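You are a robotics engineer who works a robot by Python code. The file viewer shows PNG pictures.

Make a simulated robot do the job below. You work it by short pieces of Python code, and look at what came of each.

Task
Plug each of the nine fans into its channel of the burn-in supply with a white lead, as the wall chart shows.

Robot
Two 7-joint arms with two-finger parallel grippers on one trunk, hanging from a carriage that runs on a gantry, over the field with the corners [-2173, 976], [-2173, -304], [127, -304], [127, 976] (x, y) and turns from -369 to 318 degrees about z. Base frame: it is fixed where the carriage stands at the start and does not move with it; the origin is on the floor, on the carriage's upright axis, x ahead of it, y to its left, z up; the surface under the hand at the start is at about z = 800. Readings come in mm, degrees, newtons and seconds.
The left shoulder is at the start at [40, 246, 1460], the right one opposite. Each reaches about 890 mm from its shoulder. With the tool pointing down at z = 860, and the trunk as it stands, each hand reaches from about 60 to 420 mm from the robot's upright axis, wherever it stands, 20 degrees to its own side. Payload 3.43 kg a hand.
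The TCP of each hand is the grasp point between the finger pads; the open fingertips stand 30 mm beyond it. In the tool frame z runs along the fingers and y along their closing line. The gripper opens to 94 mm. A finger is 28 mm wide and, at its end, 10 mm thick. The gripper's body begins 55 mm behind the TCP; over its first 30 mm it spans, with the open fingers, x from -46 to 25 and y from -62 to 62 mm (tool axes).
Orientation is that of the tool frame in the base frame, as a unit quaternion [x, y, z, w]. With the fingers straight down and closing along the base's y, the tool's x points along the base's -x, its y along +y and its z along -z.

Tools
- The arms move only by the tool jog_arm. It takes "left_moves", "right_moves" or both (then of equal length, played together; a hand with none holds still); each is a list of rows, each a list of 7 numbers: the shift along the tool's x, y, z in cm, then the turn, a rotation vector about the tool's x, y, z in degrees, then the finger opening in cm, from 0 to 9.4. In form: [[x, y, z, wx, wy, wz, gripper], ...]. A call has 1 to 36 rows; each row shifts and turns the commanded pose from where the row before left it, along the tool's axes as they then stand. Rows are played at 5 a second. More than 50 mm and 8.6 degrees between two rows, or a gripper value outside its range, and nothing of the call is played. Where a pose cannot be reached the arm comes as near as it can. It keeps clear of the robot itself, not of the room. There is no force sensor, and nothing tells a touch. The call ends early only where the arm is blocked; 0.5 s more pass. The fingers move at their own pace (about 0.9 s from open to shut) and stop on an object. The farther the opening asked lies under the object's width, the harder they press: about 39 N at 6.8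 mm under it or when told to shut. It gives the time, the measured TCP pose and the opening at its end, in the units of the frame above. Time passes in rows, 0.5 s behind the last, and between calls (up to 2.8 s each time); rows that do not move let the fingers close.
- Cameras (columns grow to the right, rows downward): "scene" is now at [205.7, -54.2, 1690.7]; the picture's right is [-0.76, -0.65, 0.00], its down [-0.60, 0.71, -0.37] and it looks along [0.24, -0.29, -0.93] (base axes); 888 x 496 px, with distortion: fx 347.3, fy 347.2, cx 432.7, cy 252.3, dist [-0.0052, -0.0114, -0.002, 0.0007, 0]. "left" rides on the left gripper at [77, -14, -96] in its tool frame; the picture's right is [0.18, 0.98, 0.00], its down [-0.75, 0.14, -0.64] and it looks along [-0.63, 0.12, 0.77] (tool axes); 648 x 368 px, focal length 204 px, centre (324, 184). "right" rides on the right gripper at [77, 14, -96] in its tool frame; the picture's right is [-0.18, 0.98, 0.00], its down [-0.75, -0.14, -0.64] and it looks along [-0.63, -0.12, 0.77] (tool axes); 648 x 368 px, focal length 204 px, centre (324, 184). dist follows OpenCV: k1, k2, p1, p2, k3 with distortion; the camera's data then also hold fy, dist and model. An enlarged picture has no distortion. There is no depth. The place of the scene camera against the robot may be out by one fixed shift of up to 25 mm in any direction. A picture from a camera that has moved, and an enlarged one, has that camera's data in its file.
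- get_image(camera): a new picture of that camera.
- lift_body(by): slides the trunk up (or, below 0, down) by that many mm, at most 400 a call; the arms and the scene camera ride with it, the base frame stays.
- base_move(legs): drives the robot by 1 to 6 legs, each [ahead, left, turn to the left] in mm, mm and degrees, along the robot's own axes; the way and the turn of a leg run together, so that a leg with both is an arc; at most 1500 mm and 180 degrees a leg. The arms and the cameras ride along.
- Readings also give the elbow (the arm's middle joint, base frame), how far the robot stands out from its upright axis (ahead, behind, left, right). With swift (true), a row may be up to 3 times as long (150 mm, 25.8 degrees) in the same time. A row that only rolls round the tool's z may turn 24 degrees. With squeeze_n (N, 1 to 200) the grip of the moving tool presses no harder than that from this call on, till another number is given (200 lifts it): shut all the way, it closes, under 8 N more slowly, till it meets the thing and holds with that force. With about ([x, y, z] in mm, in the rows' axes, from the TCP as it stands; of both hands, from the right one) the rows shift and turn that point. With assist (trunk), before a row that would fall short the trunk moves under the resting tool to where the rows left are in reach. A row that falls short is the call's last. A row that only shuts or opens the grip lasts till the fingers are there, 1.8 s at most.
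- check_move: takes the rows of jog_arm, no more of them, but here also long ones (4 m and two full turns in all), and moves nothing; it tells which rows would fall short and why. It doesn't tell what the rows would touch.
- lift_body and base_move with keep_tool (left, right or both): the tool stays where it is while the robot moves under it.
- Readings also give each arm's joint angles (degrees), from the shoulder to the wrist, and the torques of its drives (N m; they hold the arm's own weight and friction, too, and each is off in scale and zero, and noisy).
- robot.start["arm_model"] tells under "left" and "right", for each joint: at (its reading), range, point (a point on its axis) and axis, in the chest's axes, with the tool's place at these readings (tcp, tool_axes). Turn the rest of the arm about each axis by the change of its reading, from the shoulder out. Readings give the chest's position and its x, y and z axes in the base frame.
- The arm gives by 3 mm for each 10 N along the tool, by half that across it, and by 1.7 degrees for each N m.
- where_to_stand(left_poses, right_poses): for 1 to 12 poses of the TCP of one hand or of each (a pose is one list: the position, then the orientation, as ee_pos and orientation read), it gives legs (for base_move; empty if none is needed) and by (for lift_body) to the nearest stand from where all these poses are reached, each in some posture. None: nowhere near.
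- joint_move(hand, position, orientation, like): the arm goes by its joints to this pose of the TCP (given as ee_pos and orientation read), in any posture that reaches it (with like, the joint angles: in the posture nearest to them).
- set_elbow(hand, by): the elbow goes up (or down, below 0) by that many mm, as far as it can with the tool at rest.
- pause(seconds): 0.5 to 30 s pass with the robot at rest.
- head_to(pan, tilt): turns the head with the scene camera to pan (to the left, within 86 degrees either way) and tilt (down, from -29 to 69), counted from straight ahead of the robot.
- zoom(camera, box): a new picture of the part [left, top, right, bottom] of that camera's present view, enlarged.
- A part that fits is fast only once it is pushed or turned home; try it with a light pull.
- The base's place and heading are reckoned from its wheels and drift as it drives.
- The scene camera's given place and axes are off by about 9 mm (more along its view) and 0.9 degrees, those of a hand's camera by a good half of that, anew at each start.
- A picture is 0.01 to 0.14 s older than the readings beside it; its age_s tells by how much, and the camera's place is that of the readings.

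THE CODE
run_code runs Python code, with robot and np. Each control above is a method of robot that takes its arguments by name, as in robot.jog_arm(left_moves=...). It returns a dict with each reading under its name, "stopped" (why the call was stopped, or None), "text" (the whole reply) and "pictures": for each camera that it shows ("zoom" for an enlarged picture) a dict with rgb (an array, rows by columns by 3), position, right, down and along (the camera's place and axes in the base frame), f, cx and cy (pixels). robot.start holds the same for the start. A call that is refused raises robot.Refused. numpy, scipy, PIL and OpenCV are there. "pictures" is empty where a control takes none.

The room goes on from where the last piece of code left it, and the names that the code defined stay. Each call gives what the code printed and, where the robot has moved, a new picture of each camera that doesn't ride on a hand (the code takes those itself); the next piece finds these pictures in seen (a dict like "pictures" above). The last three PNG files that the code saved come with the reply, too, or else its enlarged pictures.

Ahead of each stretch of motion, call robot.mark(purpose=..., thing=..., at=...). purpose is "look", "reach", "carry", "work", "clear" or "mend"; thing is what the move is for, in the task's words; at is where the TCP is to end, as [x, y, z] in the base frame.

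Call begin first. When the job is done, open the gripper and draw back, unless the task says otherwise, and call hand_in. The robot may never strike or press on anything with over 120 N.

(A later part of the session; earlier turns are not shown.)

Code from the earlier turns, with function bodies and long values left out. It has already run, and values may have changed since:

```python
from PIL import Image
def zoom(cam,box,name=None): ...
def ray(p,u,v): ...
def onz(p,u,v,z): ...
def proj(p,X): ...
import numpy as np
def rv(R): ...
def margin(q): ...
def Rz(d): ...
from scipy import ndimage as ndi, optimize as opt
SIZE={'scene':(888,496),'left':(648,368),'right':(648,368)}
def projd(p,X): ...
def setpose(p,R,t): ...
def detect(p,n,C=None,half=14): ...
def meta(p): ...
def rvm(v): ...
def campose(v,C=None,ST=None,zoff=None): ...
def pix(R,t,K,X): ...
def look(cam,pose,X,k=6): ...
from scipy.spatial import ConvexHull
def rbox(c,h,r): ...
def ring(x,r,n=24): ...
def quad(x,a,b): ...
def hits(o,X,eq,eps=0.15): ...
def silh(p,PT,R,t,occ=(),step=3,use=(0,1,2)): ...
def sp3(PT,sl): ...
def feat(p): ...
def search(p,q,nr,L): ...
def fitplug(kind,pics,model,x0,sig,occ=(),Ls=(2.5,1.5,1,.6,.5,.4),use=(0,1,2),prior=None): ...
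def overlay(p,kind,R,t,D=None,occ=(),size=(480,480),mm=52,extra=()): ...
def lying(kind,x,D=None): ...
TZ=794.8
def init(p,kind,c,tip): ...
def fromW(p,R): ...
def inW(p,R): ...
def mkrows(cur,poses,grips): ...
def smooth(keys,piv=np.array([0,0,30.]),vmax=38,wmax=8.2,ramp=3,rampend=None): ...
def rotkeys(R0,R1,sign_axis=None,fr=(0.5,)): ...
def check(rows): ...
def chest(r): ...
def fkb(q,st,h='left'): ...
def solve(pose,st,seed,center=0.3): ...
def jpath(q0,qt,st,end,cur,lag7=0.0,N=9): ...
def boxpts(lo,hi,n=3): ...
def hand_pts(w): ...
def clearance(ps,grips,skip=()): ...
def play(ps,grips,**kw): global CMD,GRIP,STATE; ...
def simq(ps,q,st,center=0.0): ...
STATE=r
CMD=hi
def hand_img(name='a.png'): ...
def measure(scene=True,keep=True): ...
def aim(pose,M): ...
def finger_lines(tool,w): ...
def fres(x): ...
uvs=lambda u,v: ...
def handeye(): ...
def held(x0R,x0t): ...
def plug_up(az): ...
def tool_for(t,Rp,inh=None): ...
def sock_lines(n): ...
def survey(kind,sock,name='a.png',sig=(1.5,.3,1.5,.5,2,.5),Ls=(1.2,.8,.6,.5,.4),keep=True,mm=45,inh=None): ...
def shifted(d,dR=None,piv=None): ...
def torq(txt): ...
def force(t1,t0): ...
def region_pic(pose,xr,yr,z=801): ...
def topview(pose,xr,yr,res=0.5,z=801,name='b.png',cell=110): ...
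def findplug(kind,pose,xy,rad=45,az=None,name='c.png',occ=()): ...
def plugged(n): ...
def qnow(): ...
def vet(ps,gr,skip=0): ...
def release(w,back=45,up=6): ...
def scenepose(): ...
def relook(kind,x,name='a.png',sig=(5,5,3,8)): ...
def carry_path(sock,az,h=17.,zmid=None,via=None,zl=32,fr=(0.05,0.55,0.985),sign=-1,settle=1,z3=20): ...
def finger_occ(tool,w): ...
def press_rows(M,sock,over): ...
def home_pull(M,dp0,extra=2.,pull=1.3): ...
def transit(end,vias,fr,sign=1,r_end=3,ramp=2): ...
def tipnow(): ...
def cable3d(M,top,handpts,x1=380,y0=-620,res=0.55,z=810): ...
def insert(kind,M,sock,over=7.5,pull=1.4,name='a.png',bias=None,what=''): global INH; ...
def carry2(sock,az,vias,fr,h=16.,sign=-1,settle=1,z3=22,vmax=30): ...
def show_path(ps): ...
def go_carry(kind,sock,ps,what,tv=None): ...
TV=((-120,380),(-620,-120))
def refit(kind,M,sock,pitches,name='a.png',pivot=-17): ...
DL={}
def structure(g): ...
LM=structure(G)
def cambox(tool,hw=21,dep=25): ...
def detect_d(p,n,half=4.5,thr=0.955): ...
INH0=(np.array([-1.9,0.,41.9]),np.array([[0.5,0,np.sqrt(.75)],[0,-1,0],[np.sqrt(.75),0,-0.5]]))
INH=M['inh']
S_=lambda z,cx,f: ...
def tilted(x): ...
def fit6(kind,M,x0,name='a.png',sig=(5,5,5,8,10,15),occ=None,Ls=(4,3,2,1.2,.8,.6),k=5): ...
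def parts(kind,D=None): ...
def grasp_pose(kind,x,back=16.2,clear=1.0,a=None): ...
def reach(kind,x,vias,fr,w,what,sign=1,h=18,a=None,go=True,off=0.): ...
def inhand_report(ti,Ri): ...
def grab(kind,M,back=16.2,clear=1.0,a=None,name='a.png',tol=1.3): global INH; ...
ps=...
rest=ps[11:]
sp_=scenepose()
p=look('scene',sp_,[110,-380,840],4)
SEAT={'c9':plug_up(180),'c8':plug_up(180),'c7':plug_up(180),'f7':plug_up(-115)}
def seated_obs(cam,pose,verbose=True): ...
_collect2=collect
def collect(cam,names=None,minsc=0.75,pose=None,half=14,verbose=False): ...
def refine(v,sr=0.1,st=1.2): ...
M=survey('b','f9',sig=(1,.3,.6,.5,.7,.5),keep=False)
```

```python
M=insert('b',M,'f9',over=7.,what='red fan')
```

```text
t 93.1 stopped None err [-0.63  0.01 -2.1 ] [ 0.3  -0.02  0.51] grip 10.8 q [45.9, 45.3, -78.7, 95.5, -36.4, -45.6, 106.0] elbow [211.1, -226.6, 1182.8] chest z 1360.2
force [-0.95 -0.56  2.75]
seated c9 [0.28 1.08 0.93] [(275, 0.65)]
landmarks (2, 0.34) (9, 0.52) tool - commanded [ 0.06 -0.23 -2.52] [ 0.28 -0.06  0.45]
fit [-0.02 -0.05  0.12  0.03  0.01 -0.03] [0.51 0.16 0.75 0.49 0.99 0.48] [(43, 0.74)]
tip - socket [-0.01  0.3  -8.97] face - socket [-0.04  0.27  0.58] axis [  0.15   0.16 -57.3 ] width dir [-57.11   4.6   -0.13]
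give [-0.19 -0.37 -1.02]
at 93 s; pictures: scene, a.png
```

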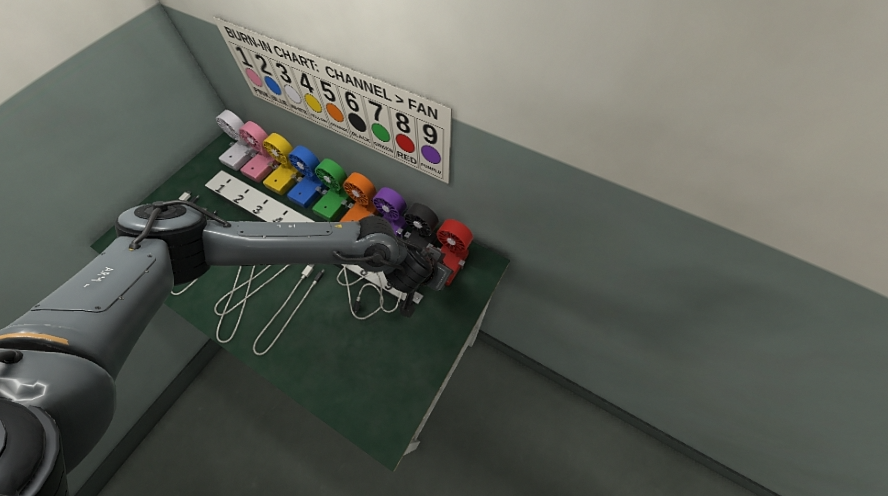

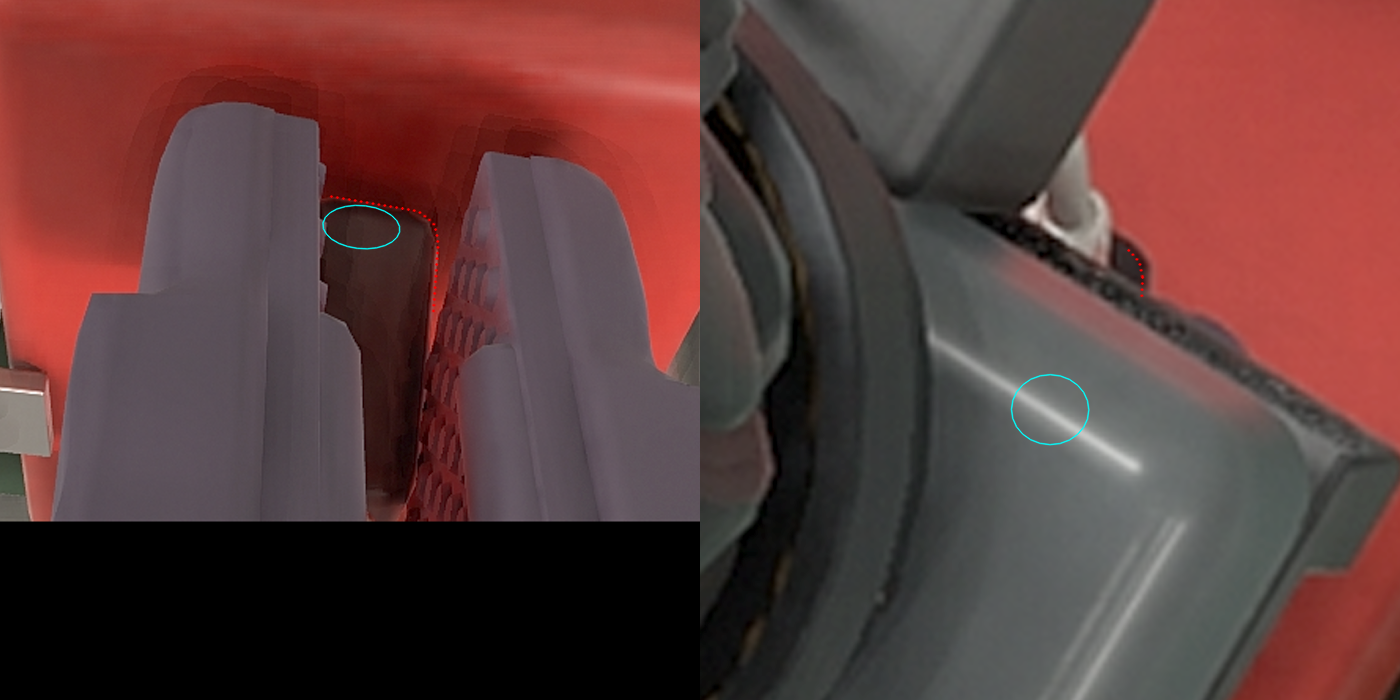

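```python
SEAT['f9']=M['Rp'];release(24,back=75);plugged('f9');M=measure(keep=False)
def seatcheck(n,M,name=None,cams=('scene','left')):
    kind='u' if n[0]=='c' else 'b';c=LM[n]+[0,0,12];pl=[]
    for cam in cams:
        full=setpose(robot.get_image(camera=cam)['pictures'][cam],*M[cam]);uv=projd(full,c)
        if uv is not None and 5<uv[0]<SIZE[cam][0]-5 and 5<uv[1]<SIZE[cam][1]-5: pl.append(look(cam,M[cam],c,5 if cam=='left' else 6))
    surf=ConvexHull(LM[n]+np.array([[x,y,z] for x in(-30,30) for y in(-30,30) for z in(-20,0.1)])).equations;occ=[surf]+finger_occ(M['tool'],STATE['left_grip_width']+.8)
    md=lambda e:(rvm(e[3:6])@SEAT[n],LM[n]+e[:3],None)
    e,sd,info=fitplug(kind,pl,md,np.zeros(6),[.25,.25,3,1,1,2],occ=occ,Ls=(2,1.2,.8,.5,.4));print('seat',n,e,'sd z',round(sd[2],2),info)
    im=np.hstack([overlay(p,kind,*md(e),occ=occ,size=(450,450),mm=55) for p in pl])
    if name: Image.fromarray(im).save(name)
    return im
seatcheck('f9',M,'a.png');topview(M['scene'],*TV,0.55,name='c.png',z=810);hand_img('b.png')
```

```text
t 94.6 stopped None err [ 0.94 -0.1   1.37] [0.07 0.07 0.49] grip 24.1 q [48.5, 51.8, -74.2, 111.5, -52.9, -49.5, 121.0] elbow [238.7, -214.5, 1210.1] chest z 1360.1
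landmarks (4, 0.3) (13, 0.51) tool - commanded [ 0.69 -0.39  0.43] [0.18 0.08 0.32]
seat f9 [ 0.2   0.1   0.12  0.49  1.99 -1.07] sd z 0.23 [(38, 0.76), (141, 0.79)]
at 95 s; pictures: scene, a.png, c.png, b.png
```

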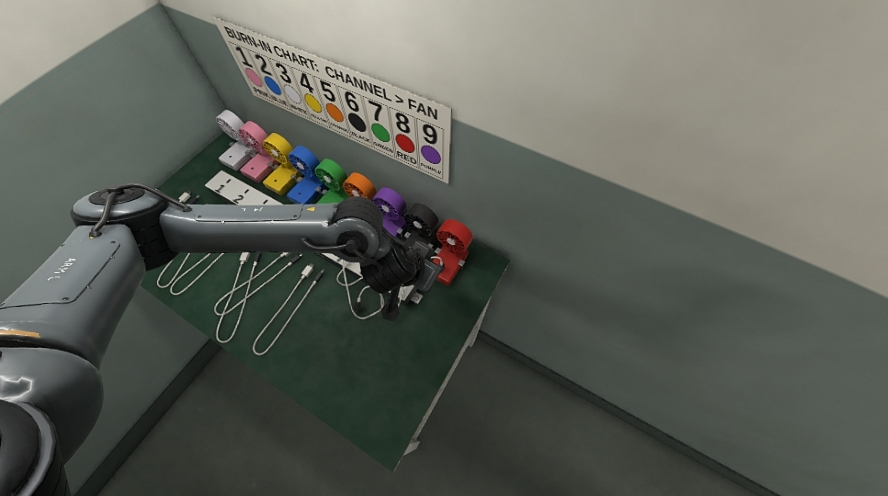

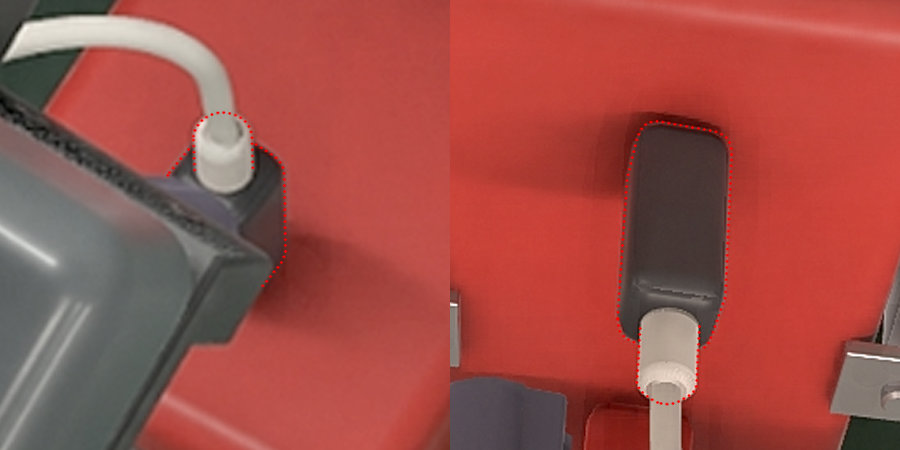

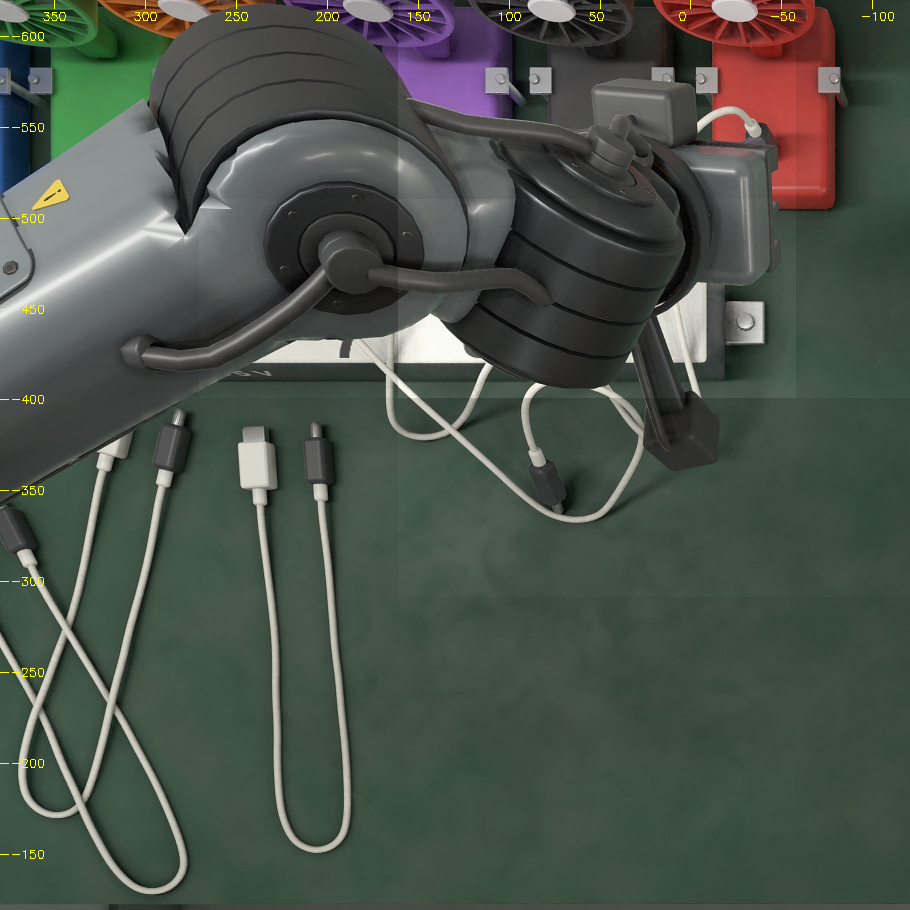

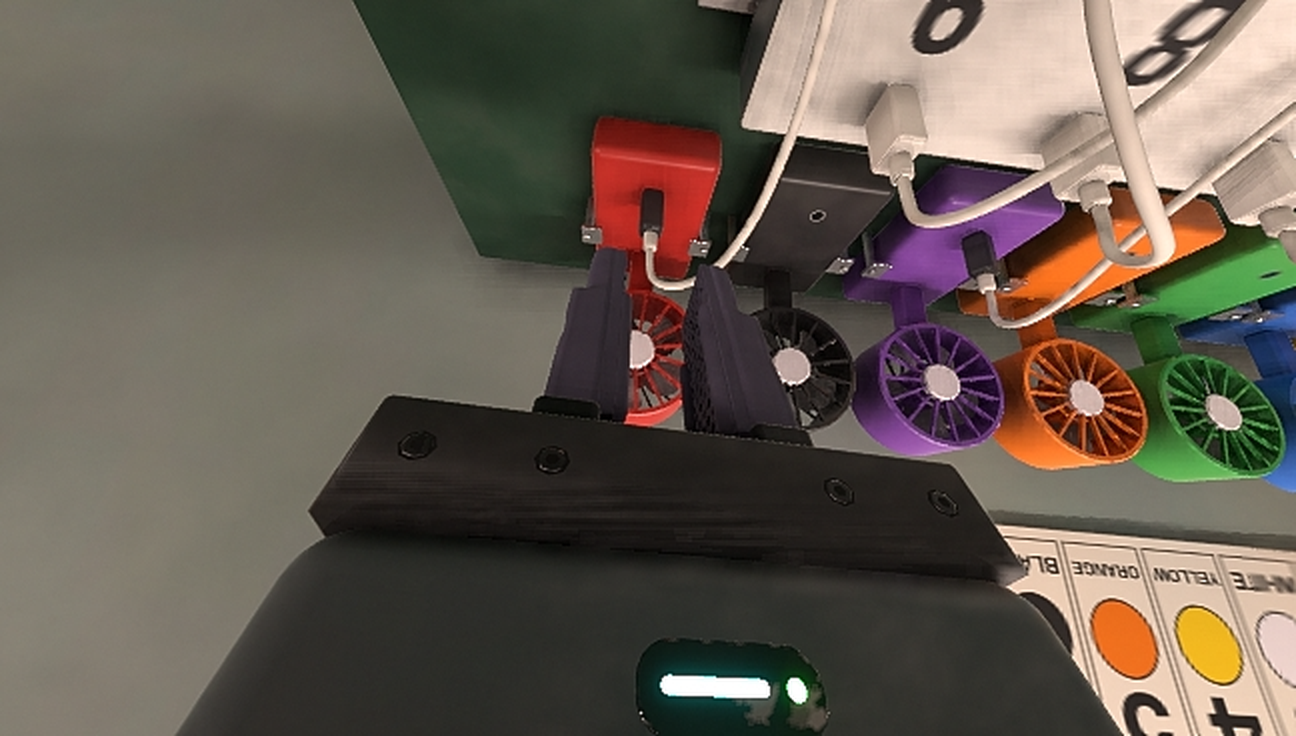

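```python
p=look('scene',M['scene'],[75,-350,805]);Image.fromarray(p['rgb']).resize((1776,996),Image.LANCZOS).save('b.png')
PT=np.vstack(parts('b'))
def resting(x):
    R=Rz(x[2])@rvm([0,x[3],0])@rvm([x[4],0,0]);return R,np.array([x[0],x[1],TZ-(PT@R.T)[:,2].min()]),None
out=[]
for pit in(10,25,40,55):
  for roll in(0,30,-30):
    x,sd,info=fitplug('b',[p],resting,[73,-342,112,pit,roll],[6,6,15,12,20],Ls=(4,3,2,1.2,.8,.6));out.append((info[0][1],x));print(pit,roll,x,info)
x=max(out,key=lambda t:t[0])[1];Image.fromarray(overlay(p,'b',*resting(x),size=(600,600),mm=55)).save('a.png')
```

```text
10 0 [  76.9  -342.22  109.65    8.42   16.74] [(98, 0.56)]
10 30 [  76.75 -342.14  109.66    8.13   30.33] [(96, 0.6)]
10 -30 [  76.9  -342.75  111.38    2.41  -49.78] [(98, 0.56)]
25 0 [  77.13 -343.26  100.48   34.58   13.68] [(96, 0.7)]
25 30 [  77.21 -343.41  100.68   34.17   32.8 ] [(96, 0.66)]
25 -30 [  77.29 -343.3   100.07   34.76  -51.56] [(94, 0.66)]
40 0 [  76.88 -343.17   98.28   39.33   10.99] [(92, 0.55)]
40 30 [  76.77 -342.94   97.04   41.49   33.85] [(93, 0.57)]
40 -30 [  76.82 -342.85   98.34   38.97  -49.9 ] [(93, 0.59)]
55 0 [  72.41 -340.75  109.1    56.16   -2.31] [(87, 0.3)]
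55 30 [  72.46 -341.03  109.25   56.1    20.47] [(87, 0.29)]
55 -30 [  74.07 -341.1   103.55   57.21  -29.03] [(86, 0.29)]
at 95 s; pictures: b.png, a.png
```

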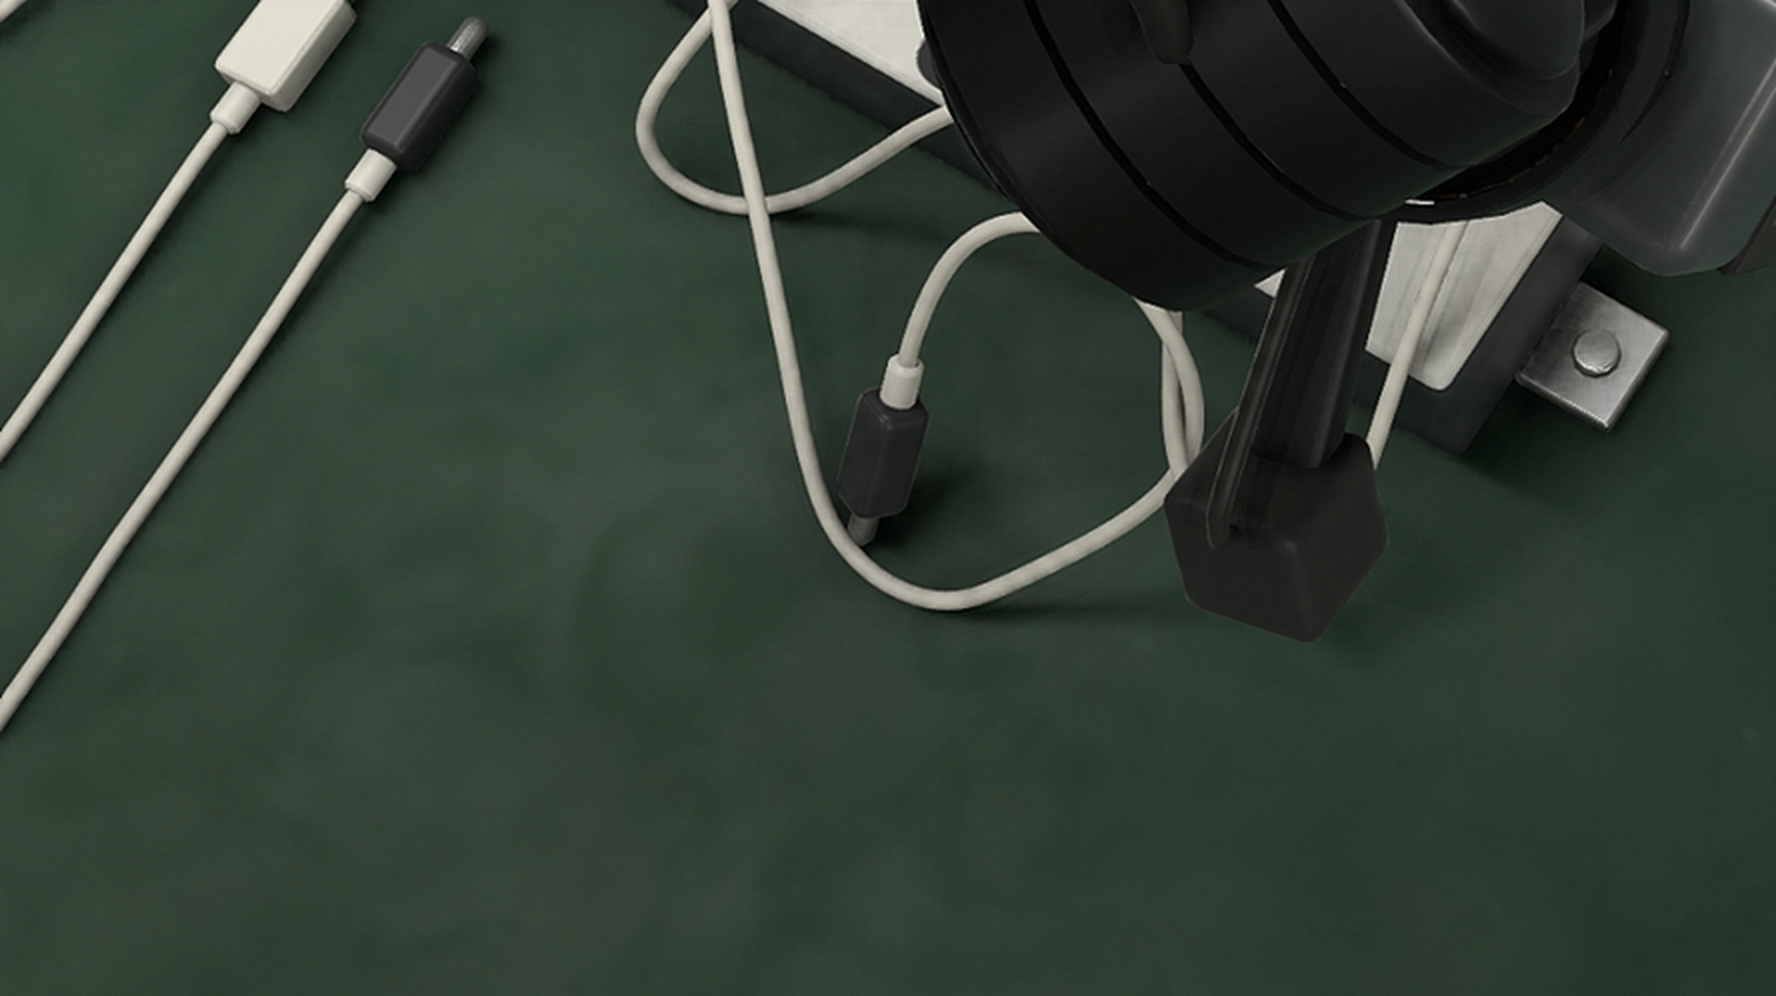

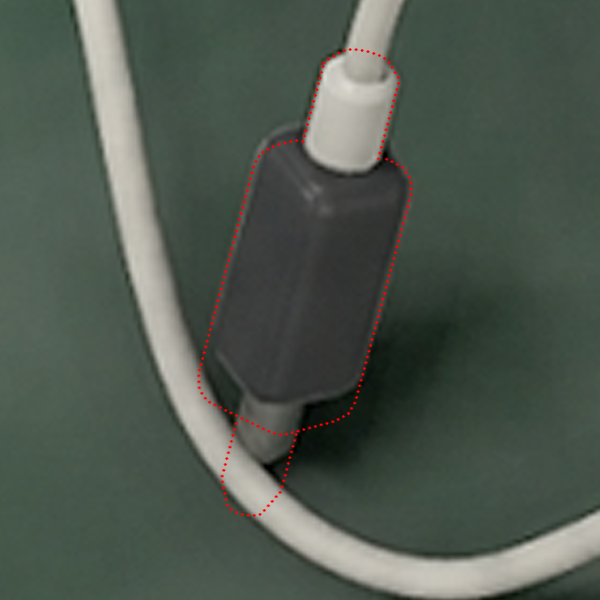

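```python
T_=onz(p,861/2,541/2,TZ+1.2);o,d=ray(p,909/2,364/2)
ts=np.linspace(600,900,3001);dd=np.abs(np.linalg.norm(o+ts[:,None]*d-T_,axis=1)-43.9);k=[i for i in range(1,3000) if dd[i]<dd[i-1] and dd[i]<=dd[i+1]];print(T_,[o+ts[i]*d for i in k])
E=o+ts[k[0]]*d;a=(T_-E)/43.9;az=np.degrees(np.arctan2(a[1],a[0]));pit=np.degrees(np.arcsin(-a[2]));print(az,pit);F_=T_-a*9.5;out=[]
for roll in(-45,-30,-15,0,15,30):
    x,sd,info=fitplug('b',[p],resting,[F_[0],F_[1],az,pit,roll],[2,2,8,5,15],Ls=(1.5,1.2,.8,.6));out.append((info[0][1],x));print(roll,x,info)
x=max(out,key=lambda t:t[0])[1];Rp,tp,_=resting(x);Image.fromarray(overlay(p,'b',Rp,tp,size=(600,600),mm=55)).save('a.png');print(Rp,tp)
INHb=(np.array([-0.9,0,41.7]),INH0[1]);st=chest(STATE)
for k in range(4):
    Rk=Rp@rvm([90*k,0,0]);pose=fromW(*tool_for(tp,Rk,INHb));bs=[]
    for sd in([-9,60,-70,110,55,-27,-150],[21,65,-72,93,-22,31,-158],[50,60,-60,80,-70,40,150],[48,52,-74,111,-53,-49,121],[40,55,-50,80,-70,5,10],[15,54,-27,86,-47,-20,57]):
        q,e,_=solve(pose,st,sd)
        if e<1: bs.append((int(margin(q)),q.round().astype(int).tolist()))
    print(k,'tool z',pose[1][:,2],'camera',(pose[0]+pose[1]@[77,-14,-96]).round(),clearance([pose],[24]),max(bs) if bs else None)
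```

```text
[  77.13 -340.64  796.  ] [array([  77.46, -368.32,  830.08]), array([  96.35, -377.81,  782.68])]
90.67475608627309 50.91927304267873
-45 [  77.96 -346.45   92.34   49.09  -55.32] [(86, 0.9)]
-30 [  77.97 -346.45   92.34   49.05  -53.91] [(89, 0.92)]
-15 [  77.96 -346.45   92.17   49.29    3.44] [(89, 0.73)]
0 [  77.88 -346.35   92.32   49.19   10.86] [(88, 0.76)]
15 [  77.91 -346.44   92.49   48.99   25.62] [(89, 0.88)]
30 [  77.93 -346.43   92.07   49.43   32.49] [(87, 0.92)]
[[-0.03 -0.56 -0.83]
 [ 0.65 -0.63  0.41]
 [-0.76 -0.53  0.39]] [  77.97 -346.45  803.07]
0 tool z [ 0.39  0.36 -0.85] camera [ -39. -351.  912.] {'finger': (5.9, 'table', 0), 'body': (-6.4, 'plug_c9', 0), 'cam': (67.3, 'supply', 0)} (9, [80, 24, -134, 82, -72, 4, -162])
1 tool z [-0.3   0.25 -0.92] camera [ 147. -306.  944.] {'finger': (9.5, 'table', 0), 'body': (23.3, 'plug_c8', 0), 'cam': (114.1, 'plug_c8', 0)} (20, [57, 59, -92, 86, -64, 8, 87])
2 tool z [-0.44  0.77 -0.46] camera [ 202. -446.  821.] {'finger': (-16.9, 'supply', 0), 'body': (-25.5, 'supply', 0), 'cam': (-28.8, 'supply', 0)} None
3 tool z [ 0.26  0.88 -0.39] camera [  17. -491.  789.] {'finger': (-22.4, 'supply', 0), 'body': (-25.5, 'supply', 0), 'cam': (-45.1, 'table', 0)} None
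at 95 s; pictures: a.png
```

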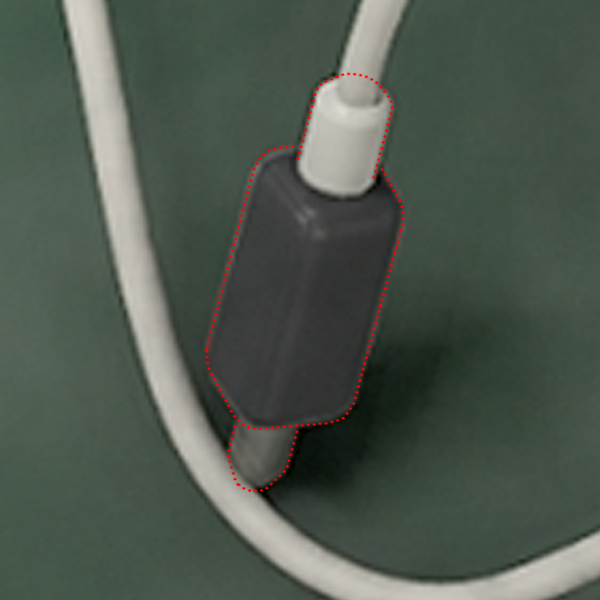

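```python
Rk=Rp@rvm([78,0,0]);gW=tool_for(tp,Rk,INHb);print(gW[1],clearance([fromW(*gW)],[26]))
end=fromW(gW[0]-gW[1][:,2]*50,gW[1]);B=end[0]+end[1]@[0,0,30.]
v=rv(CMD[1].T@end[1]);print(np.degrees(v))
ps=transit(end,[[15,-435,955],B-gW[1][:,2]*70],(0.4,0.9),sign=np.sign(v[2]))+[end]
xb7=np.r_[tp,x[2],x[3],x[4]+78]
if vet(ps,26):
    robot.mark(purpose='reach',thing='barrel plug of the lead in channel 7',at=fromW(*gW)[0].tolist());play(ps,26)
    M=measure(keep=False);xb7n=fit6('b',M,np.r_[xb7[:5],x[4]],'a.png',sig=(5,5,3,8,8,15));hand_img('b.png');topview(M['scene'],*TV,0.55,name='c.png',z=810)
```

```text
[[ 0.32  0.92 -0.21]
 [ 0.94 -0.27  0.21]
 [ 0.14 -0.27 -0.95]] {'finger': (11.5, 'table', 0), 'body': (30.2, 'plug_c7', 0), 'cam': (121.5, 'plug_c8', 0)}
[18.21 39.23  8.37]
10 rows; every row is in reach {'finger': (40.9, 'supply', 8), 'body': (44.2, 'plug_c7', 8), 'cam': (138.0, 'plug_c9', 0)}
t 97.0 stopped None err [-2.04  1.69 -1.55] [ 0.28 -0.22  0.12] grip 25.8 q [55.4, 62.2, -81.6, 94.1, -73.5, -0.1, 101.4] elbow [279.1, -190.4, 1259.2] chest z 1359.7
landmarks (8, 1.9) (18, 0.49) tool - commanded [-0.69 -0.08 -2.44] [ 0.29 -0.05  0.07]
fit6 [  78.57 -346.47  802.92   91.03   49.36  -59.98] [0.08 0.13 0.24 0.36 0.52 1.14] [(81, 0.79), (185, 0.83)]
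at 97 s; pictures: scene, a.png, b.png, c.png
```

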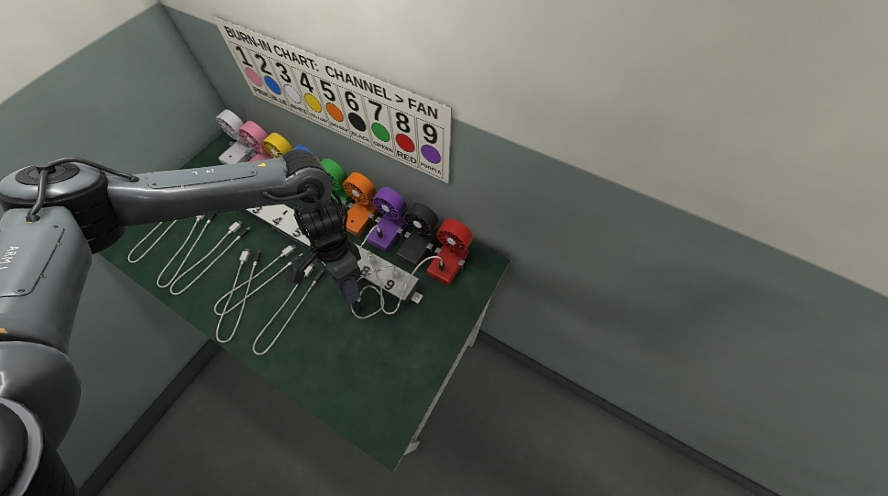

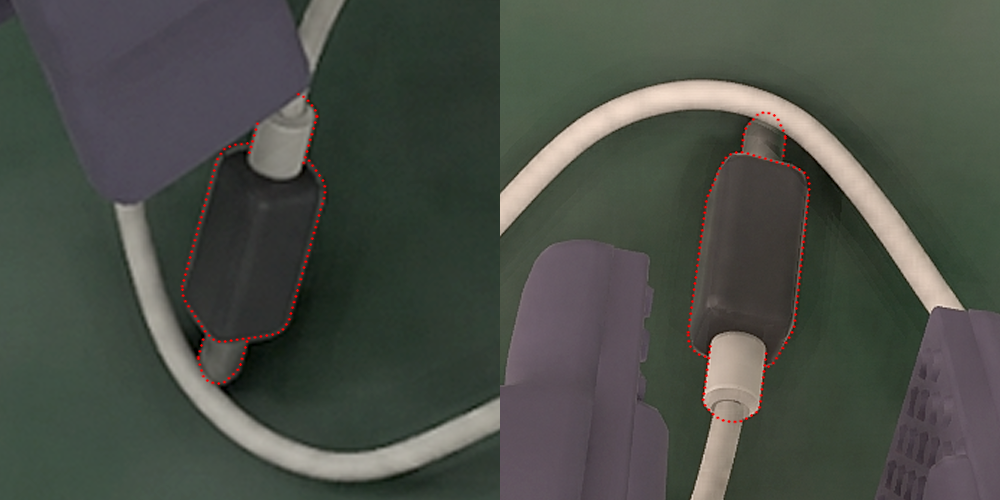

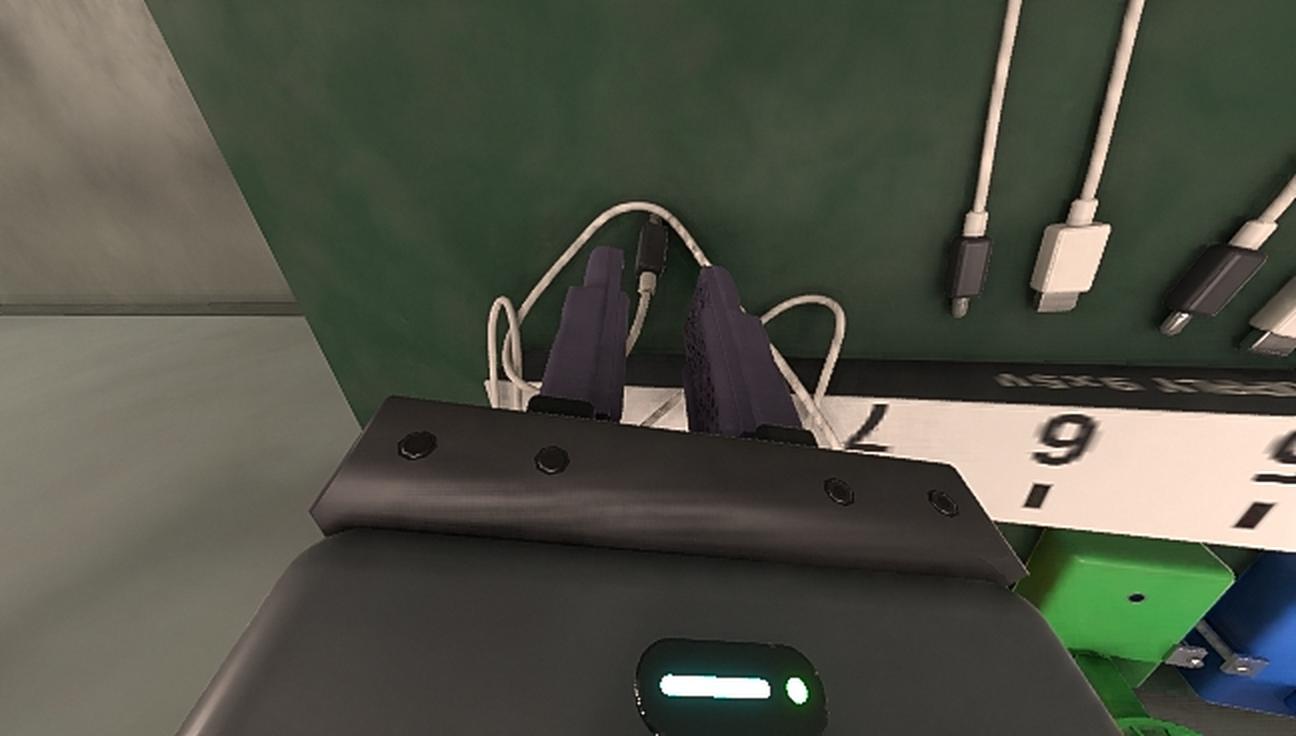

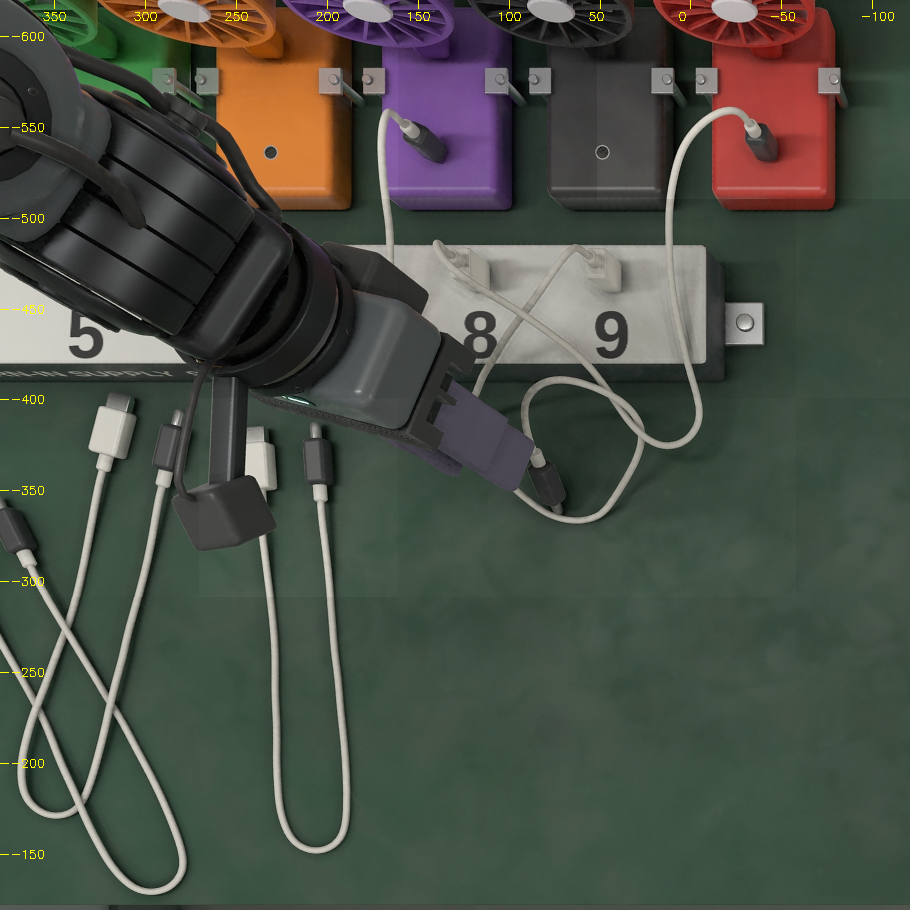

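```python
p=look('scene',M['scene'],[40,-385,840]);Image.fromarray(p['rgb'][60:440,200:700]).resize((1250,950),Image.LANCZOS).save('a.png')
zoom('left',[215,125,323,215],'b.png');im=Image.open('b.png');im.resize((1296,736),Image.LANCZOS).save('b.png')
top=[(430,408),(470,450),(505,480),(530,502),(556,517),(580,521),(600,512),(620,485),(638,450),(641,425),(625,402),(595,386),(560,380),(535,388),(525,410),(528,435),(536,452)]
cable3d(M,top,[(706,262),(685,235),(660,212),(635,205),(605,217),(560,262),(525,310),(512,345),(520,380)])
```

```text
(706, 262) [[104.0, -359.0, 817.0]]
(685, 235) [[94.0, -348.0, 809.0]]
(660, 212) [[82.0, -339.0, 801.0]]
(635, 205) [[69.0, -336.0, 796.0], [67.0, -337.0, 791.0]]
(605, 217) [[69.0, -335.0, 841.0], [54.0, -340.0, 799.0]]
(560, 262) [[69.0, -341.0, 885.0], [34.0, -357.0, 816.0]]
(525, 310) [[70.0, -346.0, 911.0], [21.0, -375.0, 833.0]]
(512, 345) [[72.0, -350.0, 923.0], [20.0, -385.0, 850.0], [54.0, -362.0, 898.0]]
(520, 380) [[76.0, -356.0, 928.0], [32.0, -393.0, 867.0], [55.0, -373.0, 899.0]]
at 97 s; pictures: a.png, b.png
```

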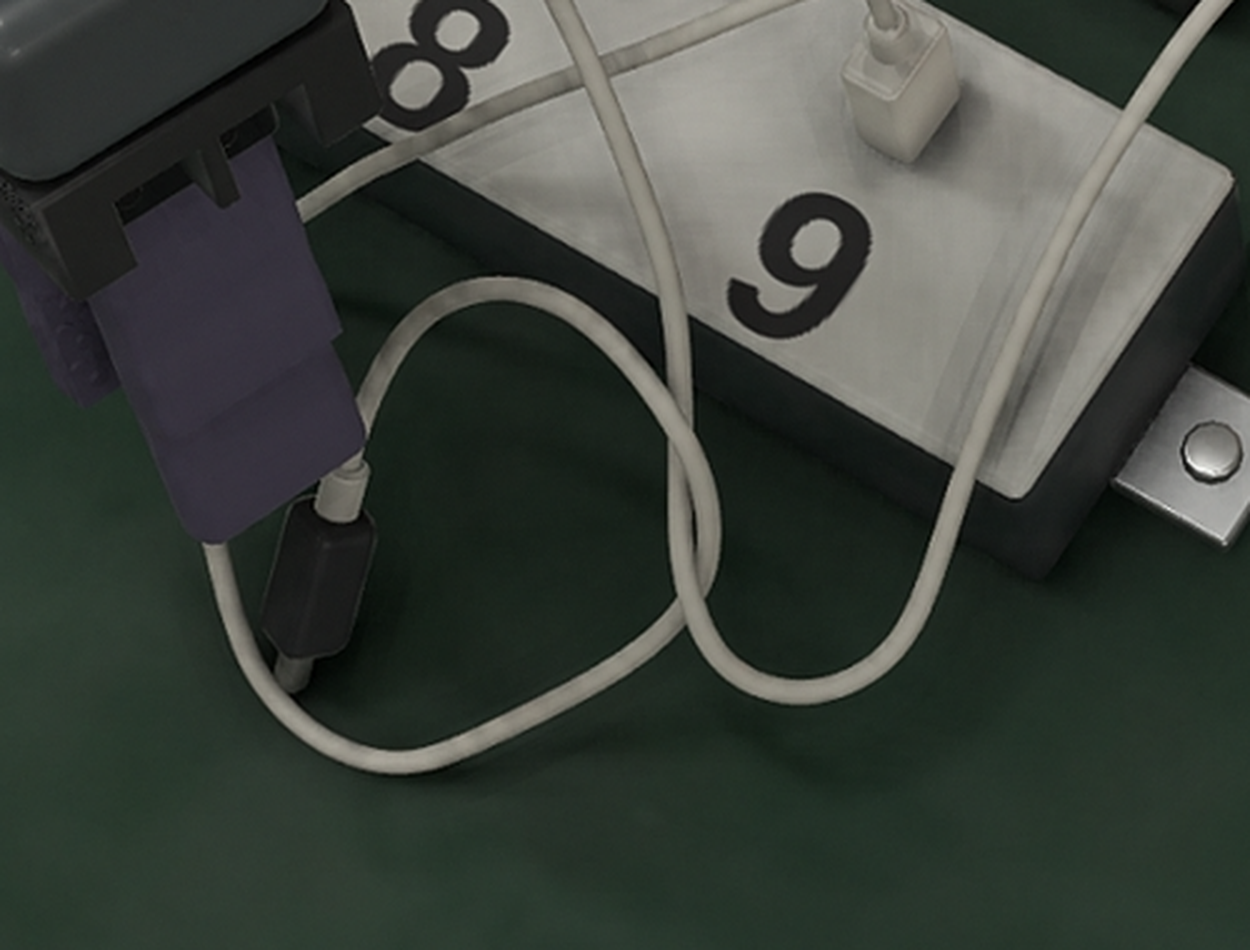

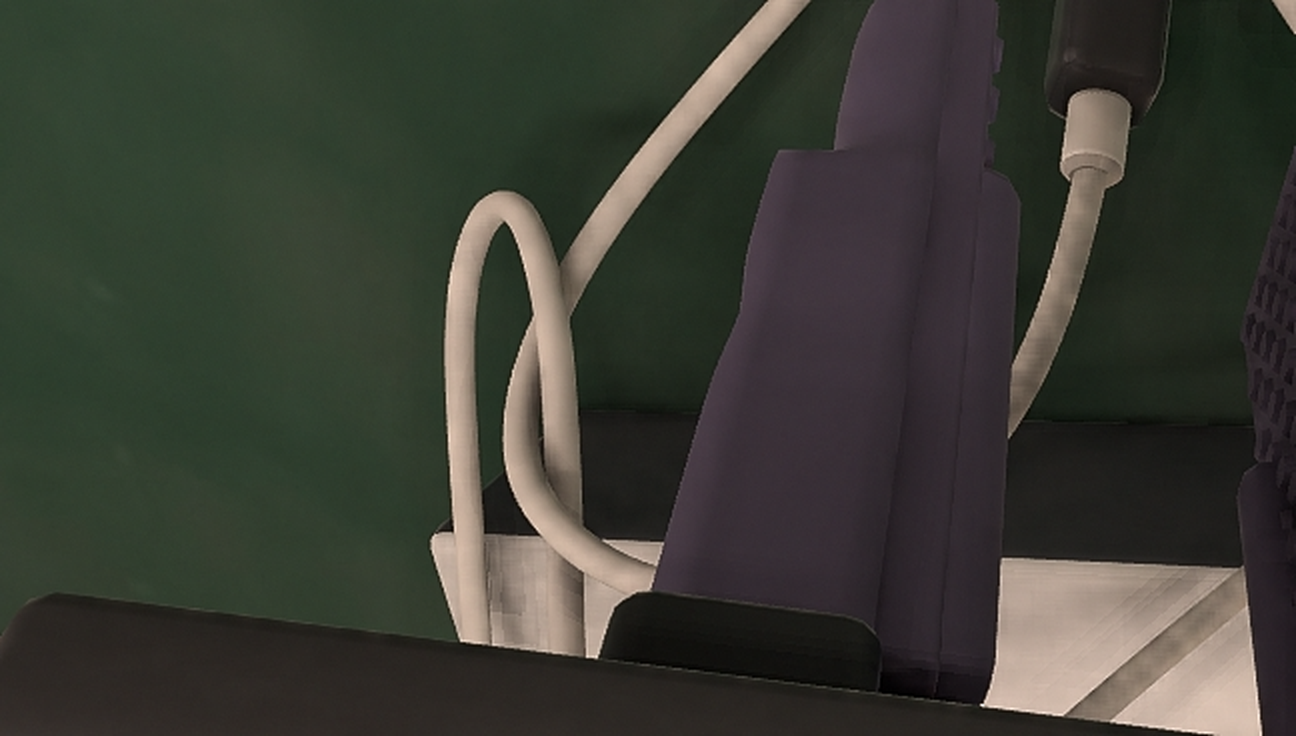

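```python
xq=xb7n.copy();xq[5]=28;Rq,tq,_=tilted(xq);gW=tool_for(tq,Rq,INHb);tg=aim(gW,M)
ps=smooth([CMD,tg],vmax=18,ramp=2,rampend=3)+[tg]
if vet(ps,24):
    play(ps,24);M=measure(keep=False);xq[5]=30;xq2=fit6('b',M,xq,'a.png',sig=(5,5,3,8,8,15));Rq,tq,_=tilted(xq2);p,R=M['tool']
    print(R.T@(tq-p),R.T@Rq);inhand_report(R.T@(tq-p),R.T@Rq);hand_img('b.png')
```

```text
6 rows; every row is in reach {'finger': (13.5, 'table', 5), 'body': (28.1, 'plug_c8', 4), 'cam': (120.8, 'plug_c8', 5)}
t 98.2 stopped None err [-2.63 -0.63 -0.6 ] [ 0.17 -0.12  0.22] grip 23.9 q [51.2, 59.5, -83.2, 89.5, -67.8, -0.2, 93.8] elbow [270.4, -192.2, 1236.0] chest z 1359.7
landmarks (4, 0.96) (11, 0.39) tool - commanded [-0.96 -0.85 -0.29] [ 0.66 -0.21  0.03]
fit6 [  79.   -345.8   803.75   91.09   47.21   31.71] [0.25 0.23 0.81 0.75 1.31 1.31] [(233, 0.8)]
[ 0.22  0.53 43.1 ] [[ 0.52  0.05  0.85]
 [-0.02 -1.    0.07]
 [ 0.85 -0.05 -0.52]]
finger corner in plug axes (along, across, up) [-18.33   0.53  -4.91] pitch 31.5
at 98 s; pictures: scene, a.png, b.png
```

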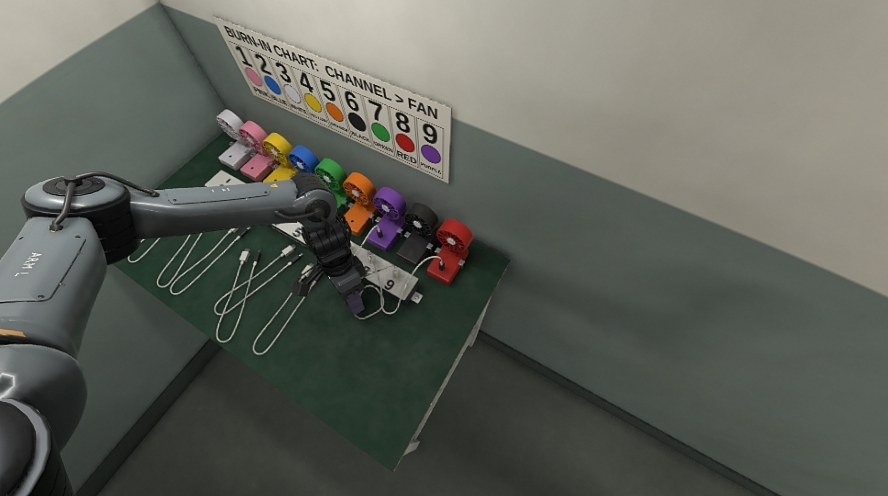

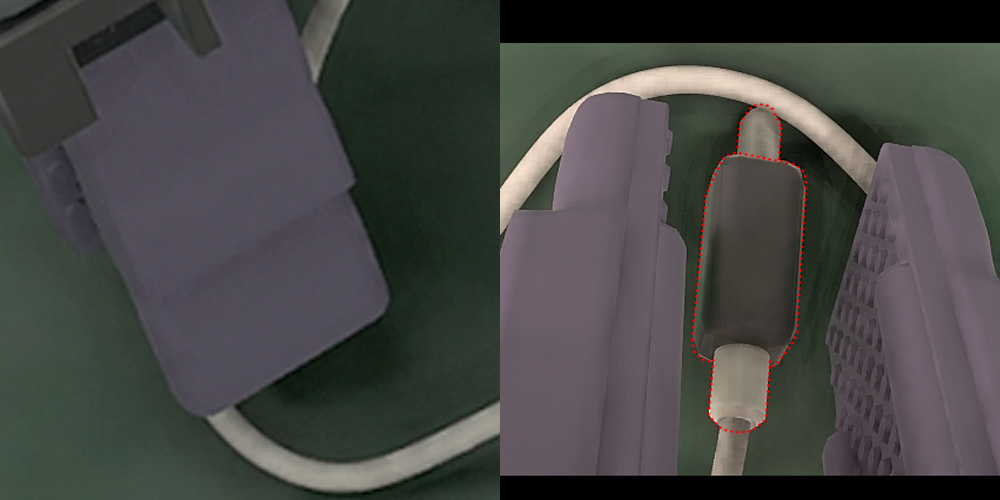

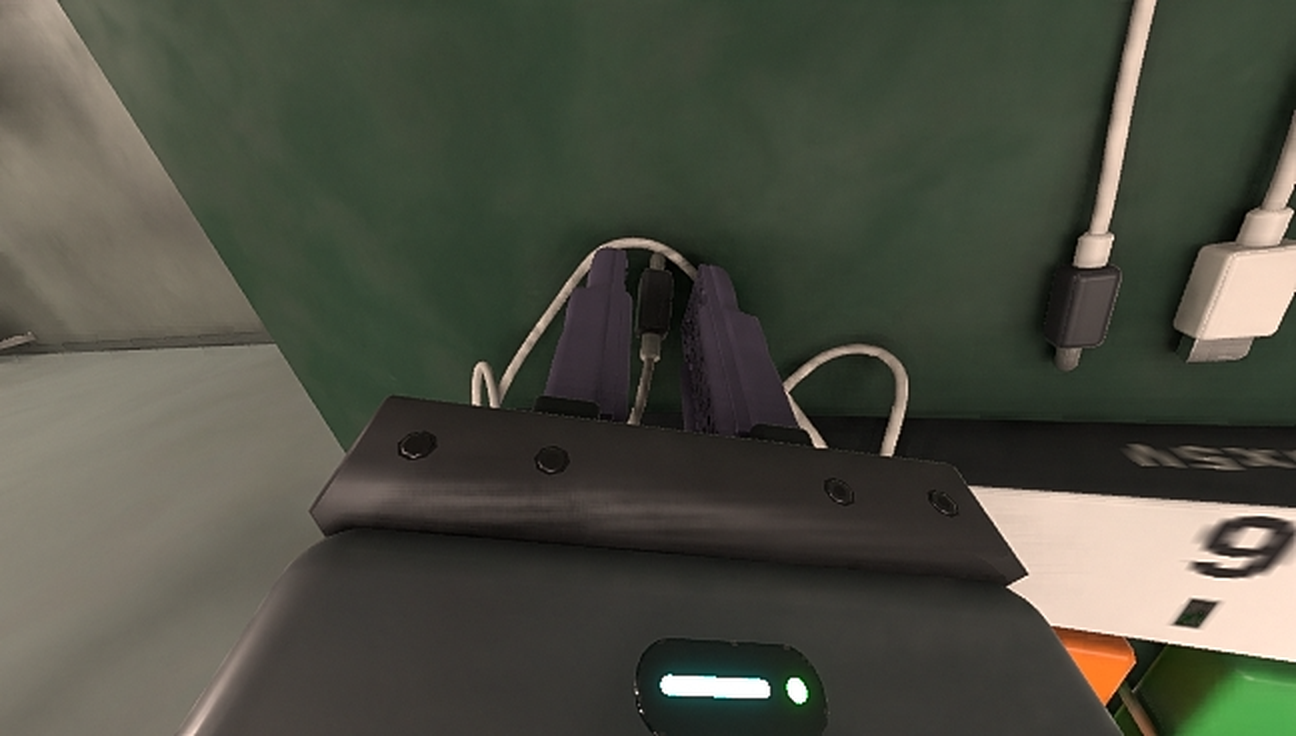

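```python
d=Rq[:,0]*2.0;tg=shifted(d);ti=R.T@(tq-d-p);ti[1]=0;pa=np.radians(31.)
play([tg,tg],[24,0])
INH=(ti,np.array([[np.sin(pa),0,np.cos(pa)],[0,-1,0],[np.cos(pa),0,-np.sin(pa)]]))
def refit_hand(kind,name='a.png',sig=(2,.5,.6,.5,1.5,1.5)):
    global INH
    M2=measure(scene=False,keep=False);p,R=M2['tool'];t0=p+R@INH[0];md=held(R@INH[1],t0);occ=finger_occ(M2['tool'],STATE['left_grip_width']+.8)
    p1=look('left',M2['left'],t0+R@INH[1]@[-8,0,0],5);e,sd,info=fitplug(kind,[p1],md,np.zeros(6),sig,occ=occ,Ls=(2,1.2,.8,.5,.4));Rp,tp,_=md(e)
    INH=(R.T@(tp-p),R.T@Rp);print('in hand',e,info,INH[0]);inhand_report(*INH)
    Image.fromarray(overlay(p1,kind,Rp,tp,occ=occ,size=(600,600),mm=60)).save(name)
refit_hand('b')
end=tool_for(LM['f5'],plug_up(-110));v=rv(CMD[1].T@end[1]);print(np.degrees(v))
ps=carry2('f5',-110,[lambda A,B:A+[4,-6,40],[125,-365,895],[215,-410,910],[285,-480,890]],(0.05,0.3,0.6,0.88),sign=np.sign(v[2]),vmax=22);show_path(ps);vet(ps,0,1)
```

```text
t 99.1 stopped None err [-1.11  0.11 -0.03] [ 0.17 -0.12  0.22] grip 10.9 q [51.0, 59.5, -83.2, 89.5, -67.5, -0.3, 93.7] elbow [268.7, -192.3, 1240.9] chest z 1359.7
landmarks (4, 0.84) None tool - commanded [-0.5  -1.45 -0.61] [ 0.59 -0.18  0.04]
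in hand [-0.09 -0.04  0.12  0.   -0.24  1.13] [(70, 0.73)] [-0.76  0.04 41.26]
finger corner in plug axes (along, across, up) [-16.23   0.36  -5.06] pitch 31.2
[-19.03 -37.91   2.97]
[[81, -346, 818], [84, -349, 839], [90, -353, 860], [102, -357, 878], [119, -363, 892], [139, -371, 899], [159, -380, 904], [179, -389, 907], [200, -400, 909], [219, -413, 910], [237, -427, 908], [253, -443, 903], [269, -460, 898], [283, -477, 891], [295, -495, 884], [306, -512, 875], [314, -527, 861], [316, -531, 847], [317, -531, 840], [317, -531, 840]]
20 rows; every row is in reach {'finger': (17.9, 'base5', 17), 'body': (30.1, 'head4', 18), 'cam': (56.5, 'supply', 18)}
at 99 s; pictures: scene, a.png
```

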